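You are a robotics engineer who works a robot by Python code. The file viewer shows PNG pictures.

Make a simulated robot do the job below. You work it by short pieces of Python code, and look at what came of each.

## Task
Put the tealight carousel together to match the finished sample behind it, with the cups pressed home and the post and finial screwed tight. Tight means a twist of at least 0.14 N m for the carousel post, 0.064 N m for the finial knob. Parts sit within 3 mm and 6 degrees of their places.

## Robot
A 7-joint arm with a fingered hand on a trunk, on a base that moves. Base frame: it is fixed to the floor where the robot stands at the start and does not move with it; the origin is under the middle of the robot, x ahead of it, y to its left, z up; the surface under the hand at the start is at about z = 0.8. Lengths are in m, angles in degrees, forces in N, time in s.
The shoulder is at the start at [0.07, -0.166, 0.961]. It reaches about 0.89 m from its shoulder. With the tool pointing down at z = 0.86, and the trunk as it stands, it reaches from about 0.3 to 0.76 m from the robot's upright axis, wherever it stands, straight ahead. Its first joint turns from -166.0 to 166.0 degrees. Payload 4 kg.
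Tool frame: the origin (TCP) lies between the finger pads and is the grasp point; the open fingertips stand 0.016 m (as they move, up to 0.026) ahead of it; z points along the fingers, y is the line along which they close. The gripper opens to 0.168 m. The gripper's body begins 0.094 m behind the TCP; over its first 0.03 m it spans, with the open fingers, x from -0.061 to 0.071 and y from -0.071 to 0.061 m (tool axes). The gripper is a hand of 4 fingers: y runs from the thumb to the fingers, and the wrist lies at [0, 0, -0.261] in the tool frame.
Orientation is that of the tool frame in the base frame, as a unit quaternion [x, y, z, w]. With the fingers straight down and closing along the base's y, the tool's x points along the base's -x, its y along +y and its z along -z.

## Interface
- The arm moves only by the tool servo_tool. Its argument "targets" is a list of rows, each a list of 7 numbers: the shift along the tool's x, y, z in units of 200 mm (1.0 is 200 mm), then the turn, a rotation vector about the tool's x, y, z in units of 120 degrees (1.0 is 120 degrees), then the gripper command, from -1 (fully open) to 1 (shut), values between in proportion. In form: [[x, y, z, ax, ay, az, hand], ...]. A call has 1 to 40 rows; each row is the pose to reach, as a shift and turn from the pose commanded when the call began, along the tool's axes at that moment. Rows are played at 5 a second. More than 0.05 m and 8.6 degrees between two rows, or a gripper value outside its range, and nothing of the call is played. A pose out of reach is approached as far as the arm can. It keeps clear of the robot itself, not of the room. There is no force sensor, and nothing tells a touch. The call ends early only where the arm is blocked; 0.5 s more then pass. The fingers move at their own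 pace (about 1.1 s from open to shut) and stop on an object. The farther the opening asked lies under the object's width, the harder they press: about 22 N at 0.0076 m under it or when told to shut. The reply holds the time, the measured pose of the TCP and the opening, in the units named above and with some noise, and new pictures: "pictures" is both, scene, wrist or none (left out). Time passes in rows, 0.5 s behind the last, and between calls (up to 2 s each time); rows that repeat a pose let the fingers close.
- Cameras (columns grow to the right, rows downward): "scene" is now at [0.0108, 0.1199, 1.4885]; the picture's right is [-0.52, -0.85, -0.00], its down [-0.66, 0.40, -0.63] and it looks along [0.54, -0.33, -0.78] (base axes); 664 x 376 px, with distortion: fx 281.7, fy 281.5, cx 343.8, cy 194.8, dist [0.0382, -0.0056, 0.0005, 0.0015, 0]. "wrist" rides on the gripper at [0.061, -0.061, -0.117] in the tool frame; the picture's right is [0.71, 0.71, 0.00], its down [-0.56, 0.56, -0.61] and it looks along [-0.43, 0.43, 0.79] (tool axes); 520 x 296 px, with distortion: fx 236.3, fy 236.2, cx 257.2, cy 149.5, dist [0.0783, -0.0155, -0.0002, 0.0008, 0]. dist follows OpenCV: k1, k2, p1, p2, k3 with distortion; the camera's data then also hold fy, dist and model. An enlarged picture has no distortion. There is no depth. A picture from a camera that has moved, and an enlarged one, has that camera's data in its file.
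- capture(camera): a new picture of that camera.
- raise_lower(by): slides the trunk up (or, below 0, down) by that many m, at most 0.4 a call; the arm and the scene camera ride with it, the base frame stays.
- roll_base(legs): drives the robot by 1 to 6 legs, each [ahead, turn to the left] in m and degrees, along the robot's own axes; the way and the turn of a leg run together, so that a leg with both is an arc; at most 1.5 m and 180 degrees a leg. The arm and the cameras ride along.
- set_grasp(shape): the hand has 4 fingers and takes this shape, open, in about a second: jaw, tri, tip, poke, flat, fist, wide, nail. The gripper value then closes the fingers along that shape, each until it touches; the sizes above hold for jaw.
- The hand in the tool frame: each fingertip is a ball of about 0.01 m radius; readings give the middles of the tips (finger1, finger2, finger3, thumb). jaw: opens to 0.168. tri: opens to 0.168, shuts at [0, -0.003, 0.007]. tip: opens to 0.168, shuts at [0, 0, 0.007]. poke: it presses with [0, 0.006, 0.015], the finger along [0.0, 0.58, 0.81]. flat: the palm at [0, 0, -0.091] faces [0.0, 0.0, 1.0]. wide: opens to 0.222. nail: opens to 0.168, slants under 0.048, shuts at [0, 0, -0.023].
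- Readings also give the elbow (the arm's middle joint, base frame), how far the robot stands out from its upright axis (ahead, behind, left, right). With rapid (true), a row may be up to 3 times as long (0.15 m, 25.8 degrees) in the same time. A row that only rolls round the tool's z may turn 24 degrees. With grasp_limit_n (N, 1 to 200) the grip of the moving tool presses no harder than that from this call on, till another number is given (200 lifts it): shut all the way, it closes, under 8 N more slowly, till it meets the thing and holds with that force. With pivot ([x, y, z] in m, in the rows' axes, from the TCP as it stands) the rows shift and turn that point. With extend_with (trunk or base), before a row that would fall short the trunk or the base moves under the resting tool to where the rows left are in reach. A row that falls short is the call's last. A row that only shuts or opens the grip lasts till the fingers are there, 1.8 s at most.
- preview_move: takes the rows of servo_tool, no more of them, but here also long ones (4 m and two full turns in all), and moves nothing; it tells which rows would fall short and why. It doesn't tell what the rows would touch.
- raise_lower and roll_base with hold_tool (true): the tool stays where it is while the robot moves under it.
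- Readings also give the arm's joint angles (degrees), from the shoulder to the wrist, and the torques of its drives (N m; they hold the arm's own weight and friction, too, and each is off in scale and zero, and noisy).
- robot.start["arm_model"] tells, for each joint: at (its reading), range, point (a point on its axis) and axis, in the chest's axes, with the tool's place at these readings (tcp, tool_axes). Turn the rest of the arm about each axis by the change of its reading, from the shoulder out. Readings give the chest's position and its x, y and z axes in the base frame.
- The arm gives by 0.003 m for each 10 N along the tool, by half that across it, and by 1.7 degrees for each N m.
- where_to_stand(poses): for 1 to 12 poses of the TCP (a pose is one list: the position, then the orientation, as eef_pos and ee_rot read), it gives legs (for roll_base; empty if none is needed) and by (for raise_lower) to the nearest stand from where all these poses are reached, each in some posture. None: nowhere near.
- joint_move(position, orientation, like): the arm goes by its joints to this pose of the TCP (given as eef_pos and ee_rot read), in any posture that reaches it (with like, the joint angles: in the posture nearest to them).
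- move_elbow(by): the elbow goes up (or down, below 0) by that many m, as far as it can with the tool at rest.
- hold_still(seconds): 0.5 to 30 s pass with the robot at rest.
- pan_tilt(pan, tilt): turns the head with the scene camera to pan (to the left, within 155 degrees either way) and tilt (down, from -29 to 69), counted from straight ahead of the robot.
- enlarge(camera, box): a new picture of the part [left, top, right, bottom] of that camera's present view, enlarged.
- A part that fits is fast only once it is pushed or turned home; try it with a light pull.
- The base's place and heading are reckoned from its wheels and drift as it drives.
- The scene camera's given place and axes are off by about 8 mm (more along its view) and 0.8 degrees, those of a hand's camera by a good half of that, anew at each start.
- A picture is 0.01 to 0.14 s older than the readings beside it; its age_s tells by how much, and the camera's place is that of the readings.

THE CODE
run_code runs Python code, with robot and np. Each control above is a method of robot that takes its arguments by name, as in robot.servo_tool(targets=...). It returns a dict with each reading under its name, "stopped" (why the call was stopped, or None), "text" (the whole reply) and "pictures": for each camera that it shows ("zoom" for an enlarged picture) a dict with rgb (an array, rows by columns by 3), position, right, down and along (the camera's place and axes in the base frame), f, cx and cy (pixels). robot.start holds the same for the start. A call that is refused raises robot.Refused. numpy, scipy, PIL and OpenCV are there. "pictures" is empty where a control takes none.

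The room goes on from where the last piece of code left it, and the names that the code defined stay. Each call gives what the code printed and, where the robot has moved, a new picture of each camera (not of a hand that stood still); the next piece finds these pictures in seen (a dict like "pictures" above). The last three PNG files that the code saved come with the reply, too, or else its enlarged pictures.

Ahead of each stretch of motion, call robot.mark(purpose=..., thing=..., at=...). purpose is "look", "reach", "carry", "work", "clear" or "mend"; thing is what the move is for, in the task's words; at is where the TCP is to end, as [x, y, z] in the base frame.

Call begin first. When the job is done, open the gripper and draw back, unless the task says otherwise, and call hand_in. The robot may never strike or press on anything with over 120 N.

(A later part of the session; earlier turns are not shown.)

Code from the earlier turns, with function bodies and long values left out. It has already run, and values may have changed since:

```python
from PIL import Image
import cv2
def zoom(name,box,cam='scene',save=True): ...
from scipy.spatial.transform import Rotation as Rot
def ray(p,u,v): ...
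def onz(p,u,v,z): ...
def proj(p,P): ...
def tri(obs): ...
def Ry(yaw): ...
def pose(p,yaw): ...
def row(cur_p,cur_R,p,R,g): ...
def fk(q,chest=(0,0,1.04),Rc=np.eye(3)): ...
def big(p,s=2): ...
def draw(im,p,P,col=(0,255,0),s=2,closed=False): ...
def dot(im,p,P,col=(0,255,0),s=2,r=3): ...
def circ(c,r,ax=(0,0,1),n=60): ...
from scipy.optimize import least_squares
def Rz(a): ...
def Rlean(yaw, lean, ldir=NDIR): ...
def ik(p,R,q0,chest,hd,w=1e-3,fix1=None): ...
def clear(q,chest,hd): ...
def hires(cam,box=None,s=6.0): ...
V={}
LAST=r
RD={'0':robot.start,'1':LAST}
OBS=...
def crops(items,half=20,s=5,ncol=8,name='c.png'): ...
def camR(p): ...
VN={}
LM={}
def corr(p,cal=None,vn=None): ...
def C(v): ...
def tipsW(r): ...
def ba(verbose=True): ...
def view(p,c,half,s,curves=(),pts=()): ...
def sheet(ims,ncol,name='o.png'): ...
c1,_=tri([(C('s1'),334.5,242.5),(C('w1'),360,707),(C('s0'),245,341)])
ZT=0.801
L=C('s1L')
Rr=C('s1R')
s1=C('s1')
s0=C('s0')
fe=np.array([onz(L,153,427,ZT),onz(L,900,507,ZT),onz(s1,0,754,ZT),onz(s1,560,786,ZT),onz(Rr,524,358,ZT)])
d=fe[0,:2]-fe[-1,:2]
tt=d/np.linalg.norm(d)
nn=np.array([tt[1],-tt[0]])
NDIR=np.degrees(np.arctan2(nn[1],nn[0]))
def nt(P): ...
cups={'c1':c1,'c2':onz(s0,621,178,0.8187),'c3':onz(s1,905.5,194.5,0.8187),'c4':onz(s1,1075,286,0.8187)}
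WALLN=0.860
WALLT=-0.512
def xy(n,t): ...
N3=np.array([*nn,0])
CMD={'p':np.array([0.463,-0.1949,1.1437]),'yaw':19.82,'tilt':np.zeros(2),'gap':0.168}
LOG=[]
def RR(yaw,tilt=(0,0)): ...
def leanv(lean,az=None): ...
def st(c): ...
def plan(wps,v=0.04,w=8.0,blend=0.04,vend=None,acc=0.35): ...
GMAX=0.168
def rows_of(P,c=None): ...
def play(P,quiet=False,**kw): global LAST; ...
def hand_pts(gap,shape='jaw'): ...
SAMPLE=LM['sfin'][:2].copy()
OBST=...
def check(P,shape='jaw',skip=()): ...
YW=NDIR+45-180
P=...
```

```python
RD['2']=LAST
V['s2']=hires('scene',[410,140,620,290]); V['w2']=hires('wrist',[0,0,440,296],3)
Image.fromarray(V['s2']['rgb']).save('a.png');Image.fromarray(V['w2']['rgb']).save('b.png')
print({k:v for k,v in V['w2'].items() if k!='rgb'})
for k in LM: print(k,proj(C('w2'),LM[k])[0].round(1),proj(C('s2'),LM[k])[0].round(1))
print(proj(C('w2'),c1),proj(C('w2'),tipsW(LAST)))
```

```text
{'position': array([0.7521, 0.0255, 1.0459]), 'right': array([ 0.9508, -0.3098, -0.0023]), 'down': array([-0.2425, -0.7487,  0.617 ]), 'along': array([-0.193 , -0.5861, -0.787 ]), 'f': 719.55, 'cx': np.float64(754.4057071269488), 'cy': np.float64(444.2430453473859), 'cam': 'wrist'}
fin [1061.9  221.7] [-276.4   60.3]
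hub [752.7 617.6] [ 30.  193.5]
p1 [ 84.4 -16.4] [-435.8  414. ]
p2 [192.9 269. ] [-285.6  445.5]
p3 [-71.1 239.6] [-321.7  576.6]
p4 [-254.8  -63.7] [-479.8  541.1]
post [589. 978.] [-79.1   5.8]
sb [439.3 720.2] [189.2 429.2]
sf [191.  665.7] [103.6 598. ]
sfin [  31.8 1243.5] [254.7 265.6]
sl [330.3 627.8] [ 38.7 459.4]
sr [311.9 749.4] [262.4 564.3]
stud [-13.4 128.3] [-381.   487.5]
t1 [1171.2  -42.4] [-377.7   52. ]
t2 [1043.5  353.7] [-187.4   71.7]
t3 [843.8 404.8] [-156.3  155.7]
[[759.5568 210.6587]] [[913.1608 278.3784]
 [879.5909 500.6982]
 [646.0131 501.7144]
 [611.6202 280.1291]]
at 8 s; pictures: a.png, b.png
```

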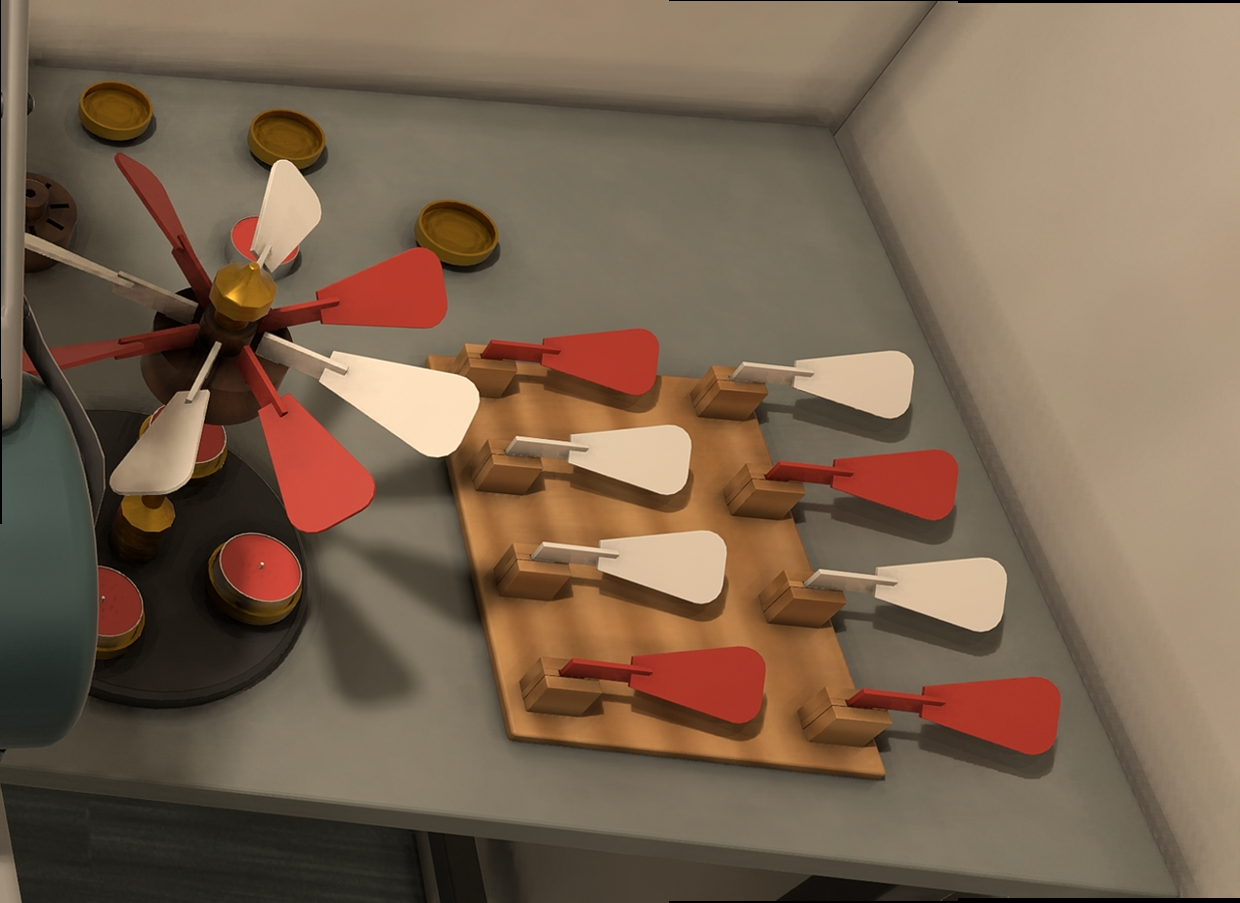

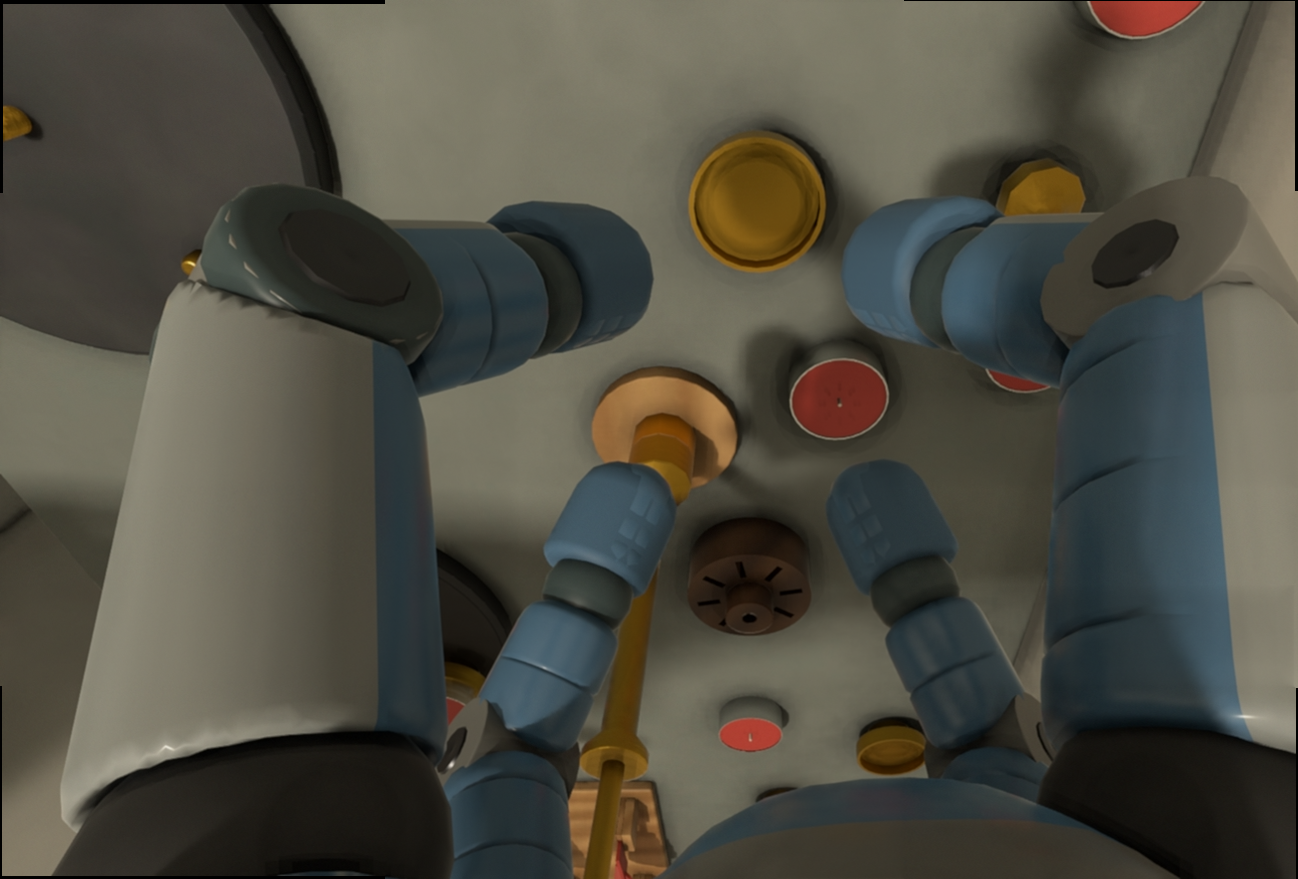

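```python
from scipy.ndimage import map_coordinates, gaussian_filter1d
def chan(p,kind):
    a=p['rgb'].astype(np.float32)
    if kind=='gray': return a.mean(2)
    if kind=='yel': return a[...,0]+0.3*a[...,1]-1.2*a[...,2]
    if kind=='red': return a[...,0]-a[...,1]
    if kind=='g': return a[...,1]
    if kind=='r': return a[...,0]
def basis(ax):
    ax=np.array(ax,float); ax/=np.linalg.norm(ax); u=np.array([1.,0,0])-ax*ax[0]; u/=np.linalg.norm(u); return u,np.cross(ax,u),ax
def fitcirc(p,c,r,mode='ridge',kind='yel',w=0.003,sig=0.0004,ax=(0,0,1),ang=None,fixr=False,its=3,n=120,fs=0.00012):
    im=chan(p,kind); c=np.array(c,float); u,v,ax=basis(ax)
    A=np.linspace(0,2*np.pi,n,endpoint=False) if ang is None else np.radians(ang)
    for it in range(its):
        ww=w if it==0 else max(w/2.5,2*sig); ds=np.arange(-ww-3*sig,ww+3*sig,0.00005); E=[];S=[]
        for a in A:
            d=u*np.cos(a)+v*np.sin(a); tg=np.cross(ax,d)
            pr=0
            for o in(-0.0003,0,0.0003):
                uv=proj(p,c+np.outer(r+ds,d)+tg*o); pr=pr+map_coordinates(im,[uv[:,1],uv[:,0]],order=1,mode='nearest')
            g={'ridge':lambda:-gaussian_filter1d(pr,sig/0.00005,order=2),'valley':lambda:gaussian_filter1d(pr,sig/0.00005,order=2),'down':lambda:-gaussian_filter1d(pr,sig/0.00005,order=1),'up':lambda:gaussian_filter1d(pr,sig/0.00005,order=1),'abs':lambda:np.abs(gaussian_filter1d(pr,sig/0.00005,order=1))}[mode]()
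            g=np.where(np.abs(ds)<=ww,g,-1e9); i=g.argmax(); E.append(c+d*(r+ds[i])); S.append(g[i])
        E=np.array(E); S=np.array(S); ok=S>0.2*np.percentile(S,70); e2=np.stack([(E-c)@u,(E-c)@v],1)[ok]
        f=lambda x:np.linalg.norm(e2-x[:2],axis=1)-(r if fixr else x[2])
        best=None
        s=least_squares(f,[0,0,r],loss='soft_l1',f_scale=0.0003,x_scale=1e-3); s=least_squares(f,s.x,loss='cauchy',f_scale=fs,x_scale=1e-3)
        c=c+u*s.x[0]+v*s.x[1]; r=r if fixr else s.x[2]; inl=np.abs(s.fun)<2.5*fs
    fitcirc.E=E[ok][inl]
    return c,r,round(inl.sum()/len(A),2)
def blob(p,uv,rad=5,kind='g',sig=1.2,sign=1):
    im=cv2.GaussianBlur(chan(p,kind),(0,0),sig)*sign; u,v=int(round(uv[0])),int(round(uv[1]))
    sub=im[v-rad:v+rad+1,u-rad:u+rad+1]; j,i=np.unravel_index(sub.argmax(),sub.shape); j+=v-rad;i+=u-rad
    dx=(im[j,i-1]-im[j,i+1])/(2*(im[j,i-1]-2*im[j,i]+im[j,i+1])); dy=(im[j-1,i]-im[j+1,i])/(2*(im[j-1,i]-2*im[j,i]+im[j+1,i]))
    return (float(i+dx),float(j+dy))
OBS['s2']={};OBS['w2']={}
ims=[]
for v,k,g in [('s0','c1',c1),('s1','c1',c1),('w1','c1',c1),('w2','c1',onz(C('w2'),757.5,202,0.8187)),('s0','c2',cups['c2']),('s2','c2',onz(C('s2'),115,105,0.8187)),('s1','c3',cups['c3']),('s2','c3',cups['c3']),('s1','c4',cups['c4']),('s2','c4',cups['c4']),('w2','c2',onz(C('w2'),893,755,0.8187))]:
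    c,r,q=fitcirc(C(v),g,0.0209); print(v,k,c,round(r,5),q)
    if q>0.45: OBS[v][k]=tuple(proj(C(v),c)[0])
    ims.append(view(v,c,75,2,[fitcirc.E]))
sheet(ims,4)
OBS['w2'].update(t3=blob(V['w2'],(839.5,404)),hub=(749,618),t4=blob(V['w2'],(750,739),3))
OBS['s2'].update(sr=blob(V['s2'],(262,565)),sf=blob(V['s2'],(103,598),3),sfin=(253,266),hub=(30,193))
OBS['w0']['t4']=blob(V['w0'],(77,610),2)
LEVEL=[['p1','p2','p3','p4'],['t1','t2','t3','t4'],['sl','sf','sr','sb'],['c1','c2','c3','c4']]
ba()
```

```text
s0 c1 [ 0.7272 -0.055   0.8187] 0.02067 1.0
s1 c1 [ 0.7272 -0.0551  0.8187] 0.02065 0.99
w1 c1 [ 0.7277 -0.056   0.8187] 0.02071 1.0
w2 c1 [ 0.727  -0.0544  0.8187] 0.0208 1.0
s0 c2 [ 0.7424 -0.3107  0.8187] 0.02065 0.84
s2 c2 [ 0.7432 -0.3106  0.8187] 0.0207 0.98
s1 c3 [ 0.6992 -0.4018  0.8187] 0.02064 0.97
s2 c3 [ 0.6998 -0.4015  0.8187] 0.02066 0.98
s1 c4 [ 0.6098 -0.464   0.8187] 0.02069 0.89
s2 c4 [ 0.6105 -0.4637  0.8187] 0.02067 1.0
w2 c2 [ 0.6989 -0.3998  0.8187] 0.02034 0.58
s0 rms px 0.41 max c2 1.3 noise mm/deg [ 0.34  0.02 -0.04] [-0.   -0.    0.02]
s1 rms px 0.32 max c1 1.2 noise mm/deg [-0.25 -0.11 -0.03] [-0.   -0.01 -0.01]
w1 rms px 0.38 max c1 1.6 noise mm/deg [ 0.56  0.26 -0.01] [ 0.09  0.01 -0.18]
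w0 rms px 0.32 max t4 1.0 noise mm/deg [-0.72 -0.05  0.17] [ 0.08  0.03 -0.06]
s2 rms px 0.57 max c2 1.8 noise mm/deg [-0.03 -0.05  0.05] [ 0.    0.01 -0.01]
w2 rms px 31.99 max c2 94.1 noise mm/deg [-0.05 -0.02 -0.22] [0.12 0.06 0.24]
known s0 [5.9912 0.2847]
known s0 [-5.1887  2.9632]
known s0 [4.7861 0.9022]
known s1 [3.893  0.0295]
known s1 [-5.1505  0.2046]
scene [ 4.12 -1.44 13.6 ] [-0.48 -0.85 -0.  ] +- [2.81 1.78 3.03] [0.12 0.17 0.2 ]
wrist [ 0.13 -0.55  5.4 ] [-0.22  0.06  0.46] +- [1.32 1.11 1.47] [0.13 0.19 0.22]
G [0.37 2.21 0.17] [-0.    0.01 -0.16] +- [1.27 1.21 0.42] [0.03 0.03 0.05]
c1 [ 0.7268 -0.0547  0.8198] [0.9 0.8 1.8]
c2 [ 0.738  -0.3076  0.8201] [1.5 1.4 1.9]
c3 [ 0.6964 -0.3981  0.8199] [1.5 1.7 1.9]
c4 [ 0.6077 -0.4597  0.8199] [1.6 1.9 1.9]
fin [ 0.8121 -0.0817  0.834 ] [1.2 1.1 1.8]
hub [ 0.6676 -0.2246  0.8359] [0.7 0.8 1.7]
p1 [0.5788 0.0581 0.8215] [1.  0.9 1.7]
p2 [ 0.544  -0.0139  0.8215] [0.8 0.7 1.7]
p3 [0.4723 0.0208 0.8215] [0.9 0.9 1.7]
p4 [0.5071 0.0927 0.8215] [1.1 1.1 1.7]
post [ 0.6602 -0.1368  0.9939] [0.6 0.6 1.5]
sb [ 0.4928 -0.2441  0.8428] [0.8 0.8 1.6]
sf [ 0.4103 -0.167   0.8428] [0.9 0.9 1.6]
sfin [ 0.4517 -0.206   1.0218] [0.8 0.7 1.4]
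sl [ 0.4901 -0.1643  0.8428] [0.7 0.7 1.6]
sr [ 0.4129 -0.2467  0.8428] [1.  1.  1.6]
stud [0.5257 0.0395 0.8257] [0.9 0.9 1.7]
t1 [ 0.8487 -0.0259  0.8184] [1.4 1.2 1.8]
t2 [ 0.8075 -0.1374  0.8184] [1.1 1.1 1.8]
t3 [ 0.7334 -0.1363  0.8184] [0.8 0.8 1.8]
t4 [ 0.6257 -0.3518  0.8183] [1.3 1.2 1.8]
at 8 s; pictures: o.png
```

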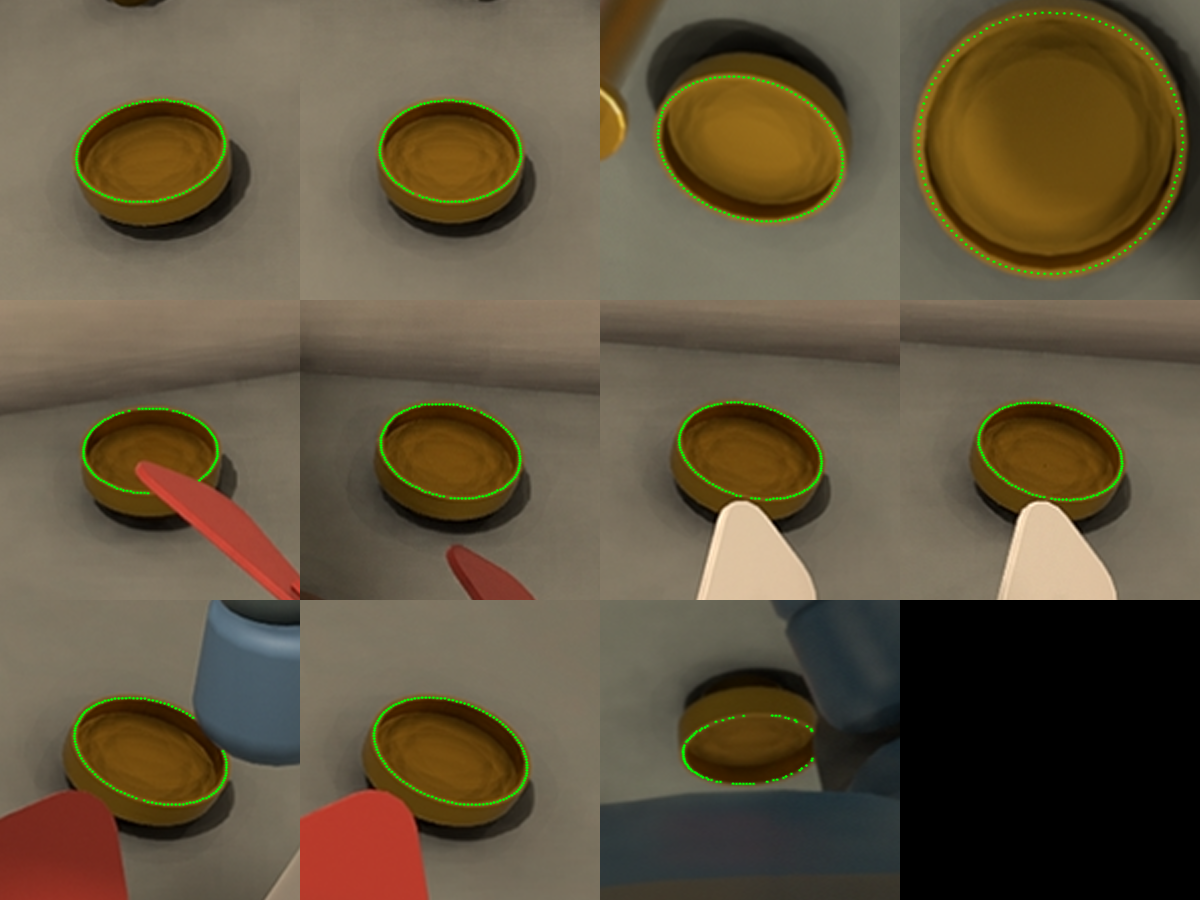

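```python
OBS['w2']['c3']=OBS['w2'].pop('c2')
ba()
for v in('s0','s1','w1','w2'):
    print(v,fitcirc(C(v),LM['c1'],0.0207))
for v in('s0','s1','w1','w2'):
    print(v,fitcirc(C(v),LM['t3']-[0,0,0.003],0.0188,kind='g',sig=0.0003,w=0.0015))
```

```text
s0 rms px 0.2 max sfin 0.6 noise mm/deg [ 0.37  0.03 -0.01] [ 0.   -0.02  0.01]
s1 rms px 0.19 max p3 0.5 noise mm/deg [-0.18 -0.12 -0.12] [-0.01  0.01 -0.01]
w1 rms px 0.12 max fin 0.3 noise mm/deg [ 0.65  0.28 -0.08] [-0.   -0.01 -0.05]
w0 rms px 0.16 max fin 0.4 noise mm/deg [-0.7  -0.03 -0.02] [0.03 0.03 0.02]
s2 rms px 0.24 max sfin 0.5 noise mm/deg [-0.12 -0.04  0.11] [ 0.    0.01 -0.01]
w2 rms px 0.09 max t4 0.2 noise mm/deg [0.02 0.02 0.05] [-0.02  0.01 -0.01]
known s0 [ 5.7068 -0.5799]
known s0 [-8.4091  2.2449]
known s0 [4.1843 2.4102]
known s1 [ 3.4415 -1.6659]
known s1 [-8.5101 -1.2233]
scene [ 2.17  1.27 10.65] [-0.32 -0.72 -0.12] +- [2.71 1.65 3.03] [0.11 0.16 0.19]
wrist [ 0.79 -0.33  3.63] [-0.21  0.01  0.53] +- [1.29 1.06 1.47] [0.11 0.19 0.21]
G [-0.03  1.13  0.05] [-0.   -0.   -0.15] +- [1.24 1.21 0.41] [0.03 0.03 0.05]
c1 [ 0.7276 -0.0552  0.8182] [0.8 0.8 1.8]
c2 [ 0.7426 -0.3108  0.8182] [1.2 1.2 1.8]
c3 [ 0.6992 -0.4018  0.8182] [1.4 1.5 1.8]
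c4 [ 0.6099 -0.4639  0.8182] [1.6 1.7 1.8]
fin [ 0.8127 -0.0821  0.8338] [1.2 1.  1.8]
hub [ 0.6673 -0.2254  0.8367] [0.7 0.7 1.6]
p1 [0.5785 0.0581 0.8208] [1.  0.9 1.6]
p2 [ 0.5437 -0.0142  0.8208] [0.8 0.7 1.6]
p3 [0.4716 0.0206 0.8208] [0.9 0.9 1.6]
p4 [0.5064 0.0928 0.8208] [1.1 1.1 1.6]
post [ 0.6604 -0.137   0.9942] [0.6 0.5 1.5]
sb [ 0.4924 -0.2452  0.8425] [0.8 0.8 1.6]
sf [ 0.4095 -0.1678  0.8425] [0.8 0.9 1.6]
sfin [ 0.4511 -0.2066  1.0221] [0.8 0.7 1.4]
sl [ 0.4896 -0.1651  0.8425] [0.7 0.6 1.6]
sr [ 0.4122 -0.2478  0.8425] [1.  1.  1.6]
stud [0.5251 0.0394 0.825 ] [0.9 0.9 1.7]
t1 [ 0.8488 -0.0262  0.8187] [1.3 1.2 1.7]
t2 [ 0.8078 -0.1381  0.8187] [1.1 1.  1.7]
t3 [ 0.7336 -0.137   0.8187] [0.8 0.8 1.7]
t4 [ 0.6243 -0.3535  0.8187] [1.1 1.1 1.7]
s0 (array([ 0.7277, -0.0552,  0.8182]), np.float64(0.020669157621765324), np.float64(1.0))
s1 (array([ 0.7274, -0.0552,  0.8182]), np.float64(0.02065259701241229), np.float64(0.99))
w1 (array([ 0.7276, -0.0552,  0.8182]), np.float64(0.02073987461325934), np.float64(1.0))
w2 (array([ 0.7276, -0.0552,  0.8182]), np.float64(0.02085194982821459), np.float64(1.0))
s0 (array([ 0.7342, -0.1372,  0.8157]), np.float64(0.018719467768733823), np.float64(0.88))
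s1 (array([ 0.734 , -0.1372,  0.8157]), np.float64(0.01864243661668895), np.float64(0.97))
w1 (array([ 0.7339, -0.137 ,  0.8157]), np.float64(0.018625672265951868), np.float64(1.0))
w2 (array([ 0.7336, -0.1371,  0.8157]), np.float64(0.018578477434167937), np.float64(1.0))
at 8 s; pictures: none, as the robot has not moved
```

```python
OBST['post']=(LM['post'][:2].copy(),0.009,0.8,0.995)
c=LM['c1']
P=plan([dict(p=[c[0]+0.0004,c[1]+0.0003,0.822])],v=0.03); check(P)
robot.mark(purpose='reach',thing='cup',at=[float(c[0]),float(c[1]),0.822])
r=play(P)
def wv(name,box=(190,85,325,215),s=4):
    V[name]=hires('wrist',list(box),s); RD[name]=LAST; V[name]['cmd']=st(CMD); return C(name)
p=wv('w3')
cc,rr,q=fitcirc(p,c,0.0208); print(cc,rr,q)
def intool(P,r=None):
    r=r or LAST
    return Rot.from_quat(r['ee_rot']).inv().apply(np.array(P)-r['eef_pos'])
print(intool(cc))
sheet([view(p,c,260,1.6,[fitcirc.E]+[circ(t,0.01,t-p['position'],40) for t in tipsW(LAST)])],1)
```

```text
rows 6 {'table': (-0.0065, 5), 'post': (0.0368, 0)}
t 10.0 rows 6 cmd [ 0.728  -0.0549  0.822 ] -153.1 err mm [-0.4  1.2 -0.4] deg [-0.14  0.08  0.14] gap 0.0572 stopped None
  q [28.7, -0.3, 43.7, 93.2, 0.2, 43.2, 54.2] tau [0.06, 0.1, -12.57, -8.1, -0.1, -0.01, -0.01] chest z 1.1025
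  tips [[0.0386, 0.0001, 0.0057], [-0.0004, 0.0386, 0.0066], [-0.0375, 0.0008, 0.0064], [-0.0001, -0.0379, 0.0071]]
[ 0.7287 -0.0543  0.8182] 0.020765609100050614 0.78
[0.0007 0.001  0.0034]
at 10 s; pictures: scene, wrist, o.png
```

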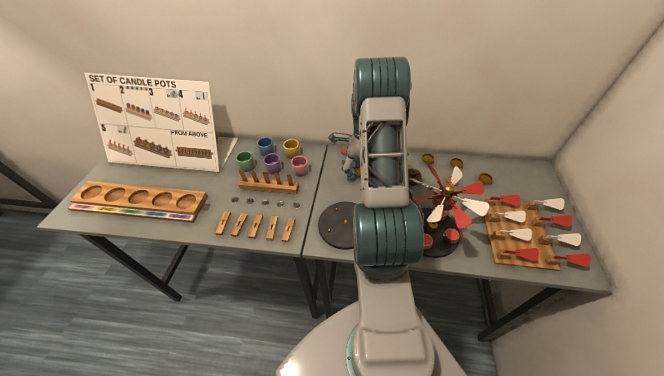

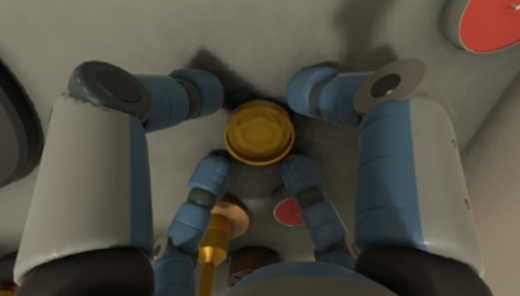

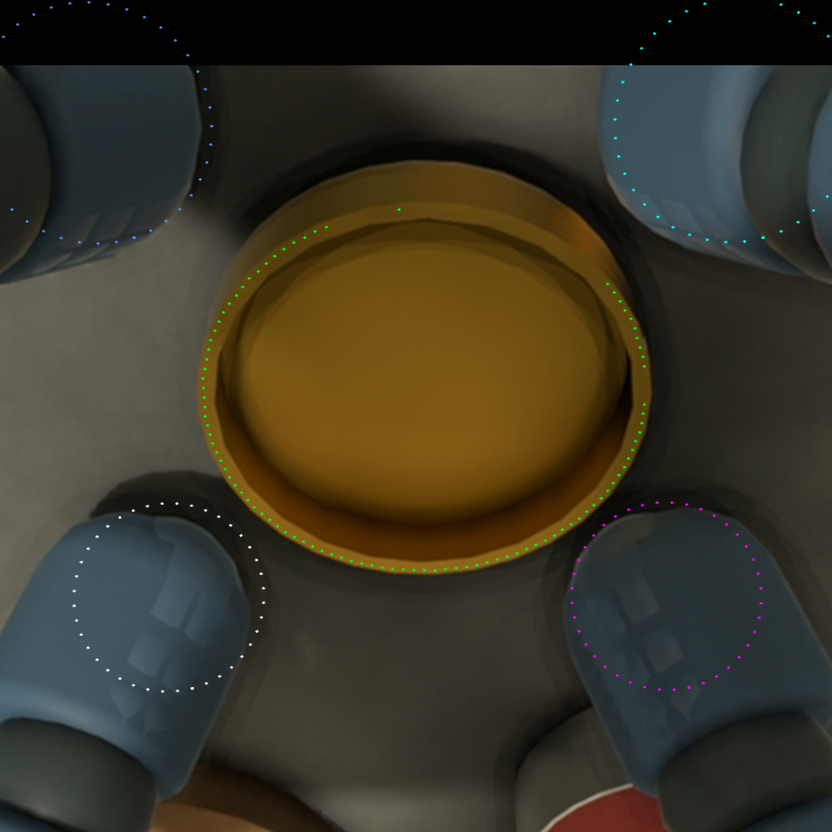

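```python
s=st(CMD); P=[]
for u,g in((0.6,0.054),(1,0.050),(1,0.046),(1,0.042),(1,0.035)):
    a=s.copy(); a[:3]+=N3*0.002*u; a[6]=g; P.append(a)
robot.mark(purpose='reach',thing='cup',at=[0.73,-0.0555,0.822])
r=play(np.array(P))
p=wv('w4',(185,70,330,215))
cc,rr,q=fitcirc(p,c,0.0208); print(cc,rr,q,intool(cc))
sheet([view(p,c,260,1.6,[fitcirc.E]+[circ(t,0.01,t-p['position'],40) for t in tipsW(LAST)])],1)
M=[(Rot.from_quat(RD[k]['ee_rot']).inv().as_matrix()@camR(V[v]),intool(V[v]['position'],RD[k])) for k,v in(('0','w0'),('1','w1'),('2','w2'),('w3','w3'),('w4','w4'))]
for m in M: print(m[0].T.ravel(),m[1])
```

```text
t 11.8 rows 5 cmd [ 0.7299 -0.0555  0.822 ] -153.1 err mm [-1.1  0.3 -0.8] deg [-0.14  0.08  0.14] gap 0.045 stopped None
  q [28.7, -0.3, 44.0, 92.7, 0.2, 43.4, 54.2] tau [-0.12, 0.06, -13.06, -7.95, -0.06, 0.0, 0.02] chest z 1.1025
  tips [[0.0282, -0.0003, 0.0047], [0.0002, 0.0268, 0.0051], [-0.0273, 0.0003, 0.005], [-0.0002, -0.028, 0.0052]]
[ 0.7278 -0.0568  0.8182] 0.02083843668266862 0.43 [-0.0016  0.001   0.003 ]
[ 0.7067  0.7075  0.0006 -0.5576  0.5575 -0.615  -0.4354  0.4343  0.7885] [ 0.0615 -0.0601 -0.1165]
[ 0.7073  0.7069  0.0011 -0.5571  0.5584 -0.6148 -0.4351  0.4343  0.7887] [ 0.0636 -0.0612 -0.1167]
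[ 0.707   0.7072  0.0006 -0.5567  0.5571 -0.6162 -0.4361  0.4353  0.7876] [ 0.0596 -0.0613 -0.1167]
[ 0.7083  0.706   0.0015 -0.5562  0.5593 -0.6147 -0.4348  0.4345  0.7888] [ 0.0595 -0.0603 -0.1161]
[ 0.7086  0.7056  0.0007 -0.5573  0.5603 -0.6128 -0.4328  0.4338  0.7903] [ 0.0601 -0.0595 -0.1186]
at 12 s; pictures: scene, wrist, o.png
```

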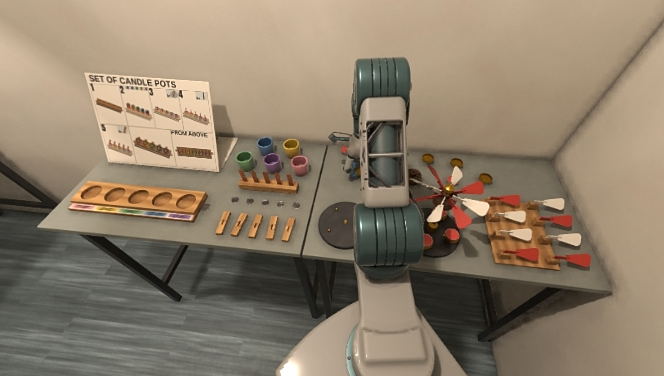

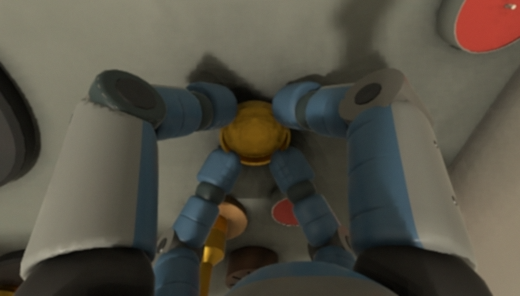

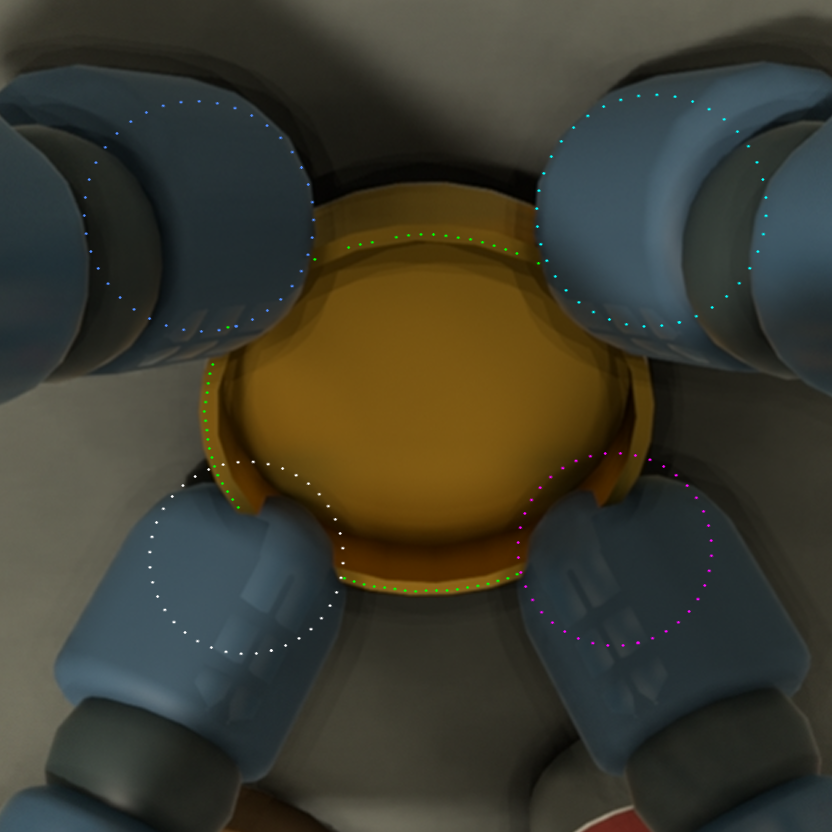

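```python
V['w2']['cmd']=LOG[0][0]; V['w1']['cmd']=np.array([0.463,-0.1949,1.1437,19.82,0,0,0.168])
for v in('w1','w2','w3','w4'):
    s=V[v]['cmd']; R=RR(s[3],s[4:6]); print(v,R.inv().apply(V[v]['position']-s[:3]),(R.inv().as_matrix()@camR(V[v])).T.ravel())
for s,r in LOG:
    A=np.array(r['chest axes']).T
    _,_,t,Rt=fk(np.array(r['joint angles']),r['chest position'],A); print('fk-cmd',((t-s[:3])*1e3).round(1),'read-cmd',((r['eef_pos']-s[:3])*1e3).round(1),r['chest position'],r['chest axes'][0],r['ee_rot'])
for v in('s1','s2'): print(V[v]['position'],V[v]['right'],V[v]['along'])
print(seen['scene']['position'],seen['scene']['right'],seen['scene']['along'])
print(LAST['text'])
```

```text
w1 [ 0.0635 -0.0615 -0.1169] [ 0.7072  0.707   0.0006 -0.5586  0.5593 -0.6126 -0.4334  0.4329  0.7904]
w2 [ 0.0586 -0.0611 -0.1159] [ 0.7073  0.7069  0.0023 -0.5553  0.5576 -0.617  -0.4375  0.4351  0.787 ]
w3 [ 0.0598 -0.0618 -0.1155] [ 0.7099  0.7043  0.0022 -0.5533  0.5597 -0.6169 -0.4357  0.4367  0.7871]
w4 [ 0.0594 -0.0606 -0.1176] [ 0.7102  0.704   0.0014 -0.5545  0.5607 -0.6149 -0.4337  0.436   0.7886]
fk-cmd [-0.4 -0.1 -0.9] read-cmd [-1.  -0.7 -0.7] [0.0833, 0.0155, 1.1025] [0.9405, 0.3397, 0.0] [0.972, 0.233, -0.001, 0.0]
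fk-cmd [-0.3  0.8 -0. ] read-cmd [-0.4  1.2 -0.4] [0.0834, 0.0155, 1.1025] [0.9405, 0.3397, 0.0] [0.972, 0.234, -0.001, 0.001]
fk-cmd [-0.6  1.1 -0.4] read-cmd [-1.1  0.3 -0.8] [0.0835, 0.0154, 1.1025] [0.9405, 0.3397, -0.0001] [0.972, 0.234, -0.001, 0.001]
[0.0526 0.1314 1.5506] [-0.1991 -0.98   -0.0002] [ 0.619  -0.1256 -0.7753]
[0.0525 0.1316 1.5501] [-0.1985 -0.9801  0.    ] [ 0.6191 -0.1254 -0.7753]
[0.0527 0.1315 1.5501] [-0.1985 -0.9801  0.    ] [ 0.6189 -0.1254 -0.7754]
time: 11.8
eef_pos: [0.7288, -0.0552, 0.8212]
ee_rot: [0.972, 0.234, -0.001, 0.001]
finger_gap: 0.045
shape: jaw
fingertips: [[0.0282, -0.0003, 0.0047], [0.0002, 0.0268, 0.0051], [-0.0273, 0.0003, 0.005], [-0.0002, -0.028, 0.0052]]
joint angles: [28.7, -0.3, 44.0, 92.7, 0.2, 43.4, 54.2]
joint torques: [-0.12, 0.06, -13.06, -7.95, -0.06, 0.0, 0.02]
elbow: [0.5061, -0.0239, 1.2667]
joints allow a turn about the tool's z of: [120.0, -240.0]
trunk travel left (down, up): [-0.587, 0.003]
robot x, y, heading: [0.0815, 0.0135, 19.8]
stands out: [0.662, 0.263, 0.267, 0.363]
chest position: [0.0835, 0.0154, 1.1025]
chest axes: [[0.9405, 0.3397, -0.0001], [-0.3397, 0.9405, 0.0001], [0.0001, 0.0, 1.0]]
head pan, tilt: [-31.3, 50.8]
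at 12 s; pictures: none, as the robot has not moved
```

```python
MP=np.array([0.061,-0.061,-0.117]); al=np.array([-0.4352,0.4352,0.7882]); al/=np.linalg.norm(al); rt=np.array([1,1,0])/2**.5; MR=np.array([rt,np.cross(al,rt),al]).T
def setcmd(v,s):
    p=V[v]; p.setdefault('given',{k:p[k] for k in('position','right','down','along')}); p['cmd']=np.array(s,float)
    R=RR(s[3],s[4:6]).as_matrix(); M=R@MR
    p.update(position=s[:3]+R@MP,right=M[:,0],down=M[:,1],along=M[:,2])
V['w0']['cmd']=np.array([0.2858,-0.3266,1.081,0,0,0,0.168])
for v in('w0','w1','w2','w3','w4'): setcmd(v,V[v]['cmd'])
def wv(name,box=(185,70,330,215),s=4):
    V[name]=hires('wrist',list(box),s); RD[name]=LAST; setcmd(name,st(CMD)); VN.pop(name,None); return C(name)
def intool(P,s=None):
    s=st(CMD) if s is None else s
    return RR(s[3],s[4:6]).inv().apply(np.array(P)-s[:3])
def inworld(P,s=None):
    s=st(CMD) if s is None else s
    return RR(s[3],s[4:6]).apply(np.array(P))+s[:3]
pg=LM['p1']
P=plan([dict(d=[0,0,0.06],blend=0.04,v=0.025),dict(p=[pg[0],pg[1],0.895],blend=0.03),dict(p=[pg[0],pg[1],0.888])]); check(P)
robot.mark(purpose='carry',thing='cup',at=[float(pg[0]),float(pg[1]),0.842])
r=play(P)
p=wv('w5',(60,0,420,296),4)
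Image.fromarray(p['rgb']).save('a.png')
for k in LM: print(k,proj(p,LM[k])[0].round(1),end='; ')
```

```text
rows 9 {'table': (-0.0039, 0), 'post': (0.04, 2)}
t 14.2 rows 9 cmd [0.5785 0.0581 0.888 ] -153.1 err mm [-2.9  0.5 -0.4] deg [-0.14  0.08  0.14] gap 0.045 stopped None
  q [21.2, -7.2, 8.4, 135.1, 0.2, 36.7, 68.6] tau [0.15, 0.28, -6.83, -7.27, -0.18, 0.1, -0.01] chest z 1.1028
  tips [[0.0282, -0.0003, 0.0047], [0.0002, 0.0268, 0.0051], [-0.0273, 0.0003, 0.005], [-0.0002, -0.028, 0.0052]]
fin [1917.   621.7]; hub [1273.5 1028.1]; p1 [770.5 365.3]; p2 [732.2 655.3]; p3 [411.7 626.2]; p4 [367.8 318.7]; post [1620.7 1716.7]; sb [ 810.8 1140.3]; sf [ 526.9 1085.9]; sfin [ 613.7 1945.7]; sl [ 733.8 1046.7]; sr [ 625.1 1170.7]; stud [570.6 518.7]; t1 [2162.1  331.3]; t2 [1768.5  735.9]; t3 [1481.   789.5]; c1 [1492.   586.7]; c2 [1453.6 1053. ]; c3 [1332.8 1157.4]; c4 [1148.2 1227.9]; t4 [1159.8 1139.4];
at 14 s; pictures: scene, wrist, a.png
```

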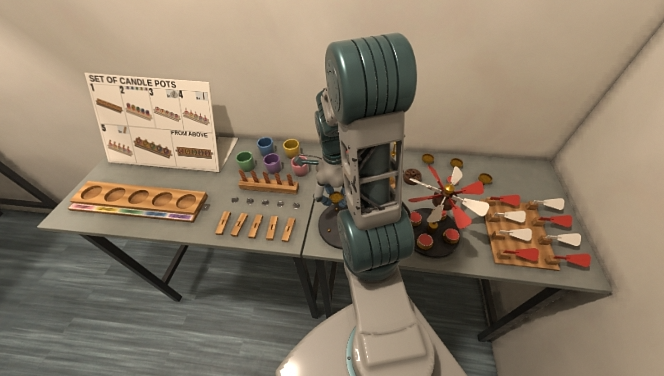

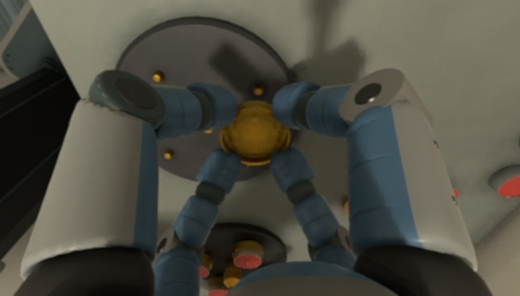

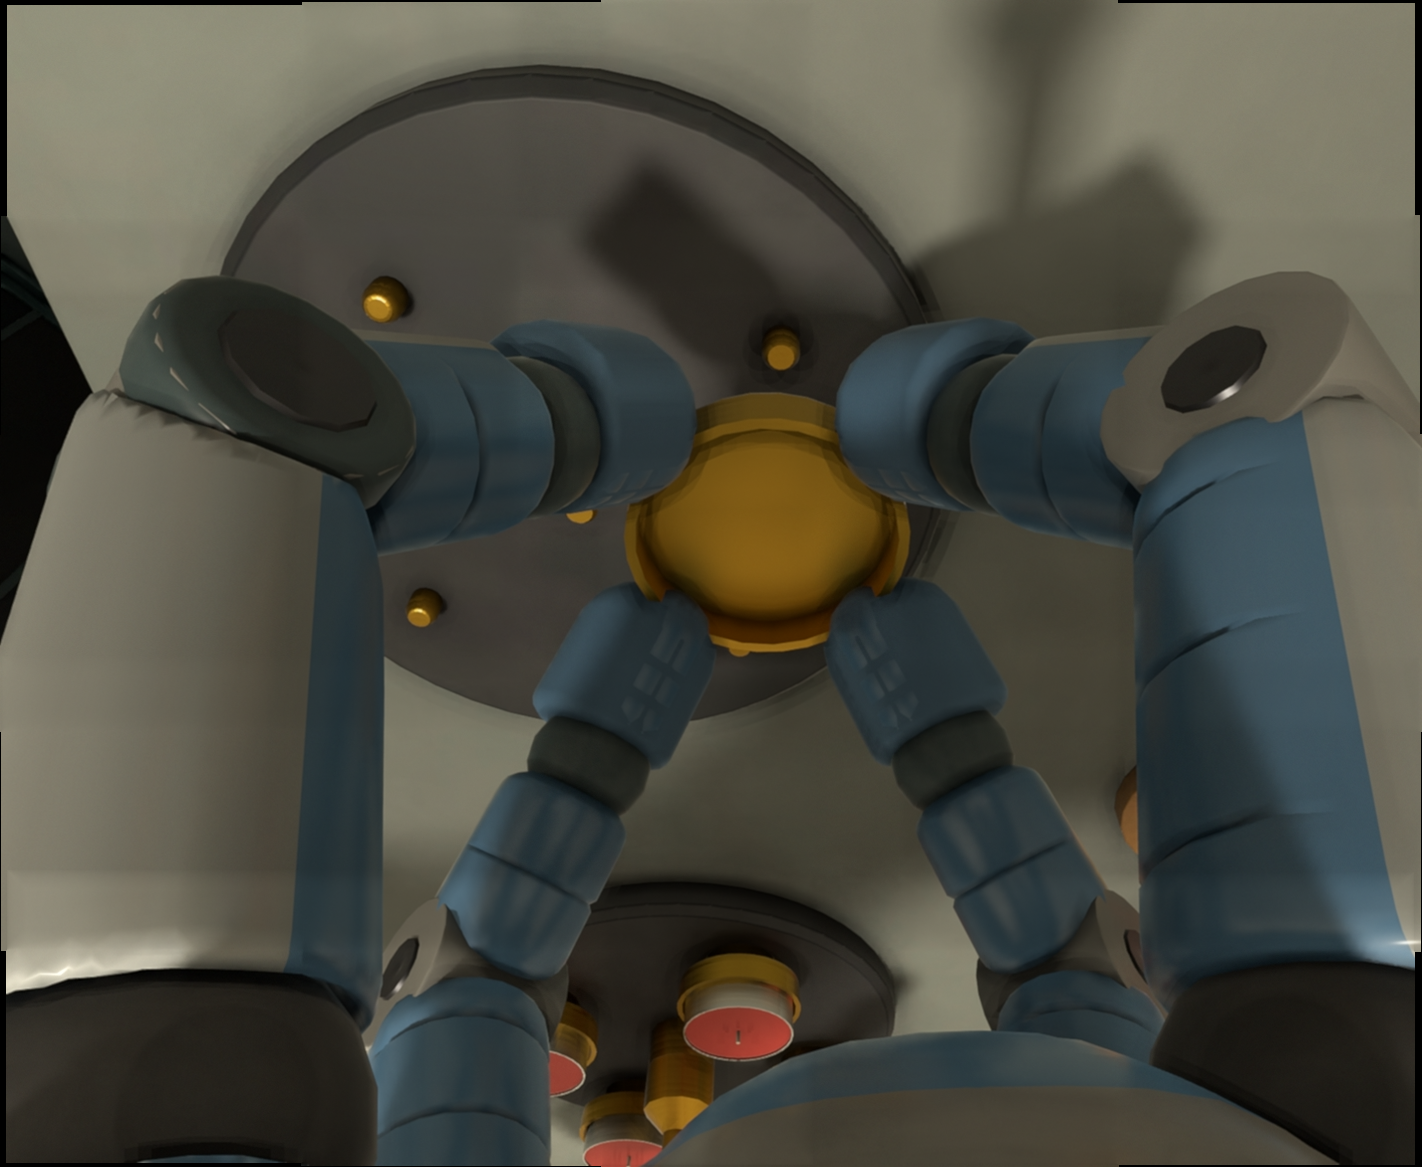

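```python
def diag(v=None):
    s,r=LOG[-1]; A=np.array(r['chest axes']).T
    _,_,t,Rt=fk(np.array(r['joint angles']),r['chest position'],A); print('fk-cmd',((t-s[:3])*1e3).round(1),'read-cmd',((r['eef_pos']-s[:3])*1e3).round(1),end=' ')
    if v: print('cam-cmd',((V[v]['given']['position']-V[v]['position'])*1e3).round(1),np.degrees(Rot.from_matrix(camR(V[v]['given'])@camR(V[v]).T).as_rotvec()).round(2))
diag('w5')
p=wv('w5b',(60,0,420,296),4); diag('w5b')
def shift(a,b,box):
    A=a['rgb'][box[1]:box[3],box[0]:box[2]].mean(2).astype(np.float32);B=b['rgb'][box[1]:box[3],box[0]:box[2]].mean(2).astype(np.float32)
    return cv2.phaseCorrelate(A,B,cv2.createHanningWindow(A.shape[::-1],cv2.CV_32F))
print(shift(V['w5'],V['w5b'],(340,260,430,340)),shift(V['w5'],V['w5b'],(660,940,820,1070)))
print(seen['wrist']['position'],V['w5']['given']['position'],seen['wrist']['age_s'])
```

```text
fk-cmd [-1.6  0.7 -0.7] read-cmd [-2.9  0.5 -0.4] cam-cmd [-2.3  1.3 -0.9] [-0.02  0.03  0.12]
fk-cmd [-1.6  0.7 -0.7] read-cmd [-2.9  0.5 -0.4] cam-cmd [-2.3  1.3 -0.9] [-0.02  0.03  0.12]
((0.013545007279830656, 0.10598115818147846), 0.8962741486231486) ((-0.002557703543047296, 0.5544140330270722), 0.8284425050240976)
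[0.6029 0.1414 1.0041] [0.6029 0.1414 1.0041] 0.023
at 14 s; pictures: 169_zoom.png, 170_zoom.png, 171_zoom.png
```

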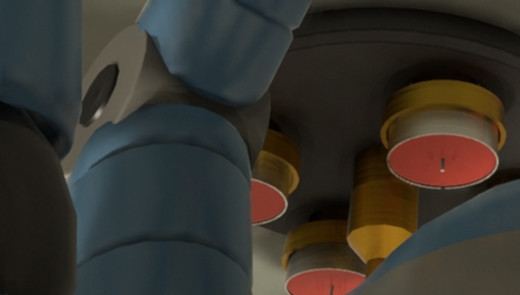

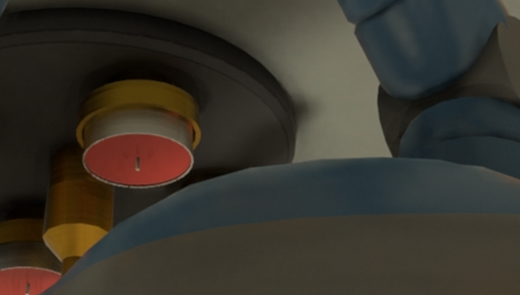

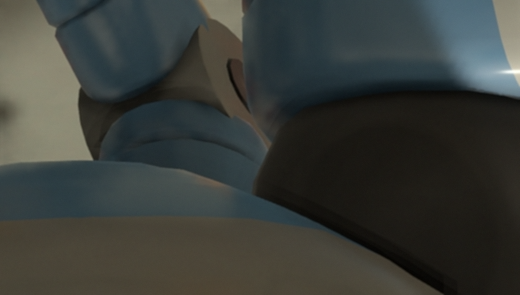

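```python
def est(r,given=None):
    A=np.array(r['chest axes']).T
    _,_,t,Rt=fk(np.array(r['joint angles']),r['chest position'],A)
    Rs=[Rot.from_matrix(Rt),Rot.from_quat(r['ee_rot'])]; ps=[t,np.array(r['eef_pos'])]
    if given is not None:
        Rg=camR(given)@MR.T; Rs.append(Rot.from_matrix(Rg)); ps.append(np.array(given['position'])-Rg@MP)
    return np.mean(ps,0),Rot.concatenate(Rs).mean()
def setpose(v,r):
    p=V[v]; p.setdefault('given',{k:p[k] for k in('position','right','down','along')})
    t,R=est(r,p['given']); M=R.as_matrix()@MR
    p.update(position=t+R.apply(MP),right=M[:,0],down=M[:,1],along=M[:,2],tp=t,tR=R)
for k,v in(('0','w0'),('1','w1'),('2','w2'),('w3','w3'),('w4','w4'),('w5','w5')): setpose(v,RD[k])
def wv(name,box=(185,70,330,215),s=4):
    V[name]=hires('wrist',list(box),s); RD[name]=LAST; V[name]['cmd']=st(CMD); setpose(name,LAST); VN.pop(name,None); return C(name)
def toolpose(v):
    # tool pose of a view, with the view's fitted noise
    p=V[v]; vn=VN.get(v,np.zeros(6)); dR=Rot.from_rotvec(vn[3:]); piv=p['position']+0.145*p['along']
    return piv+dR.apply(p['tp']-piv)+vn[:3],dR*p['tR']
def intool(P,v):
    t,R=toolpose(v); return R.inv().apply(np.array(P)-t)
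def inworld(P,v):
    t,R=toolpose(v); return R.apply(np.array(P))+t
p=C('w5')
sheet([view(p,uv,32,6) for uv in[(378,308),(781,356),(419,616),(580,512),(739,647),(738,1041)]],3)
```

```text
at 14 s; pictures: o.png
```

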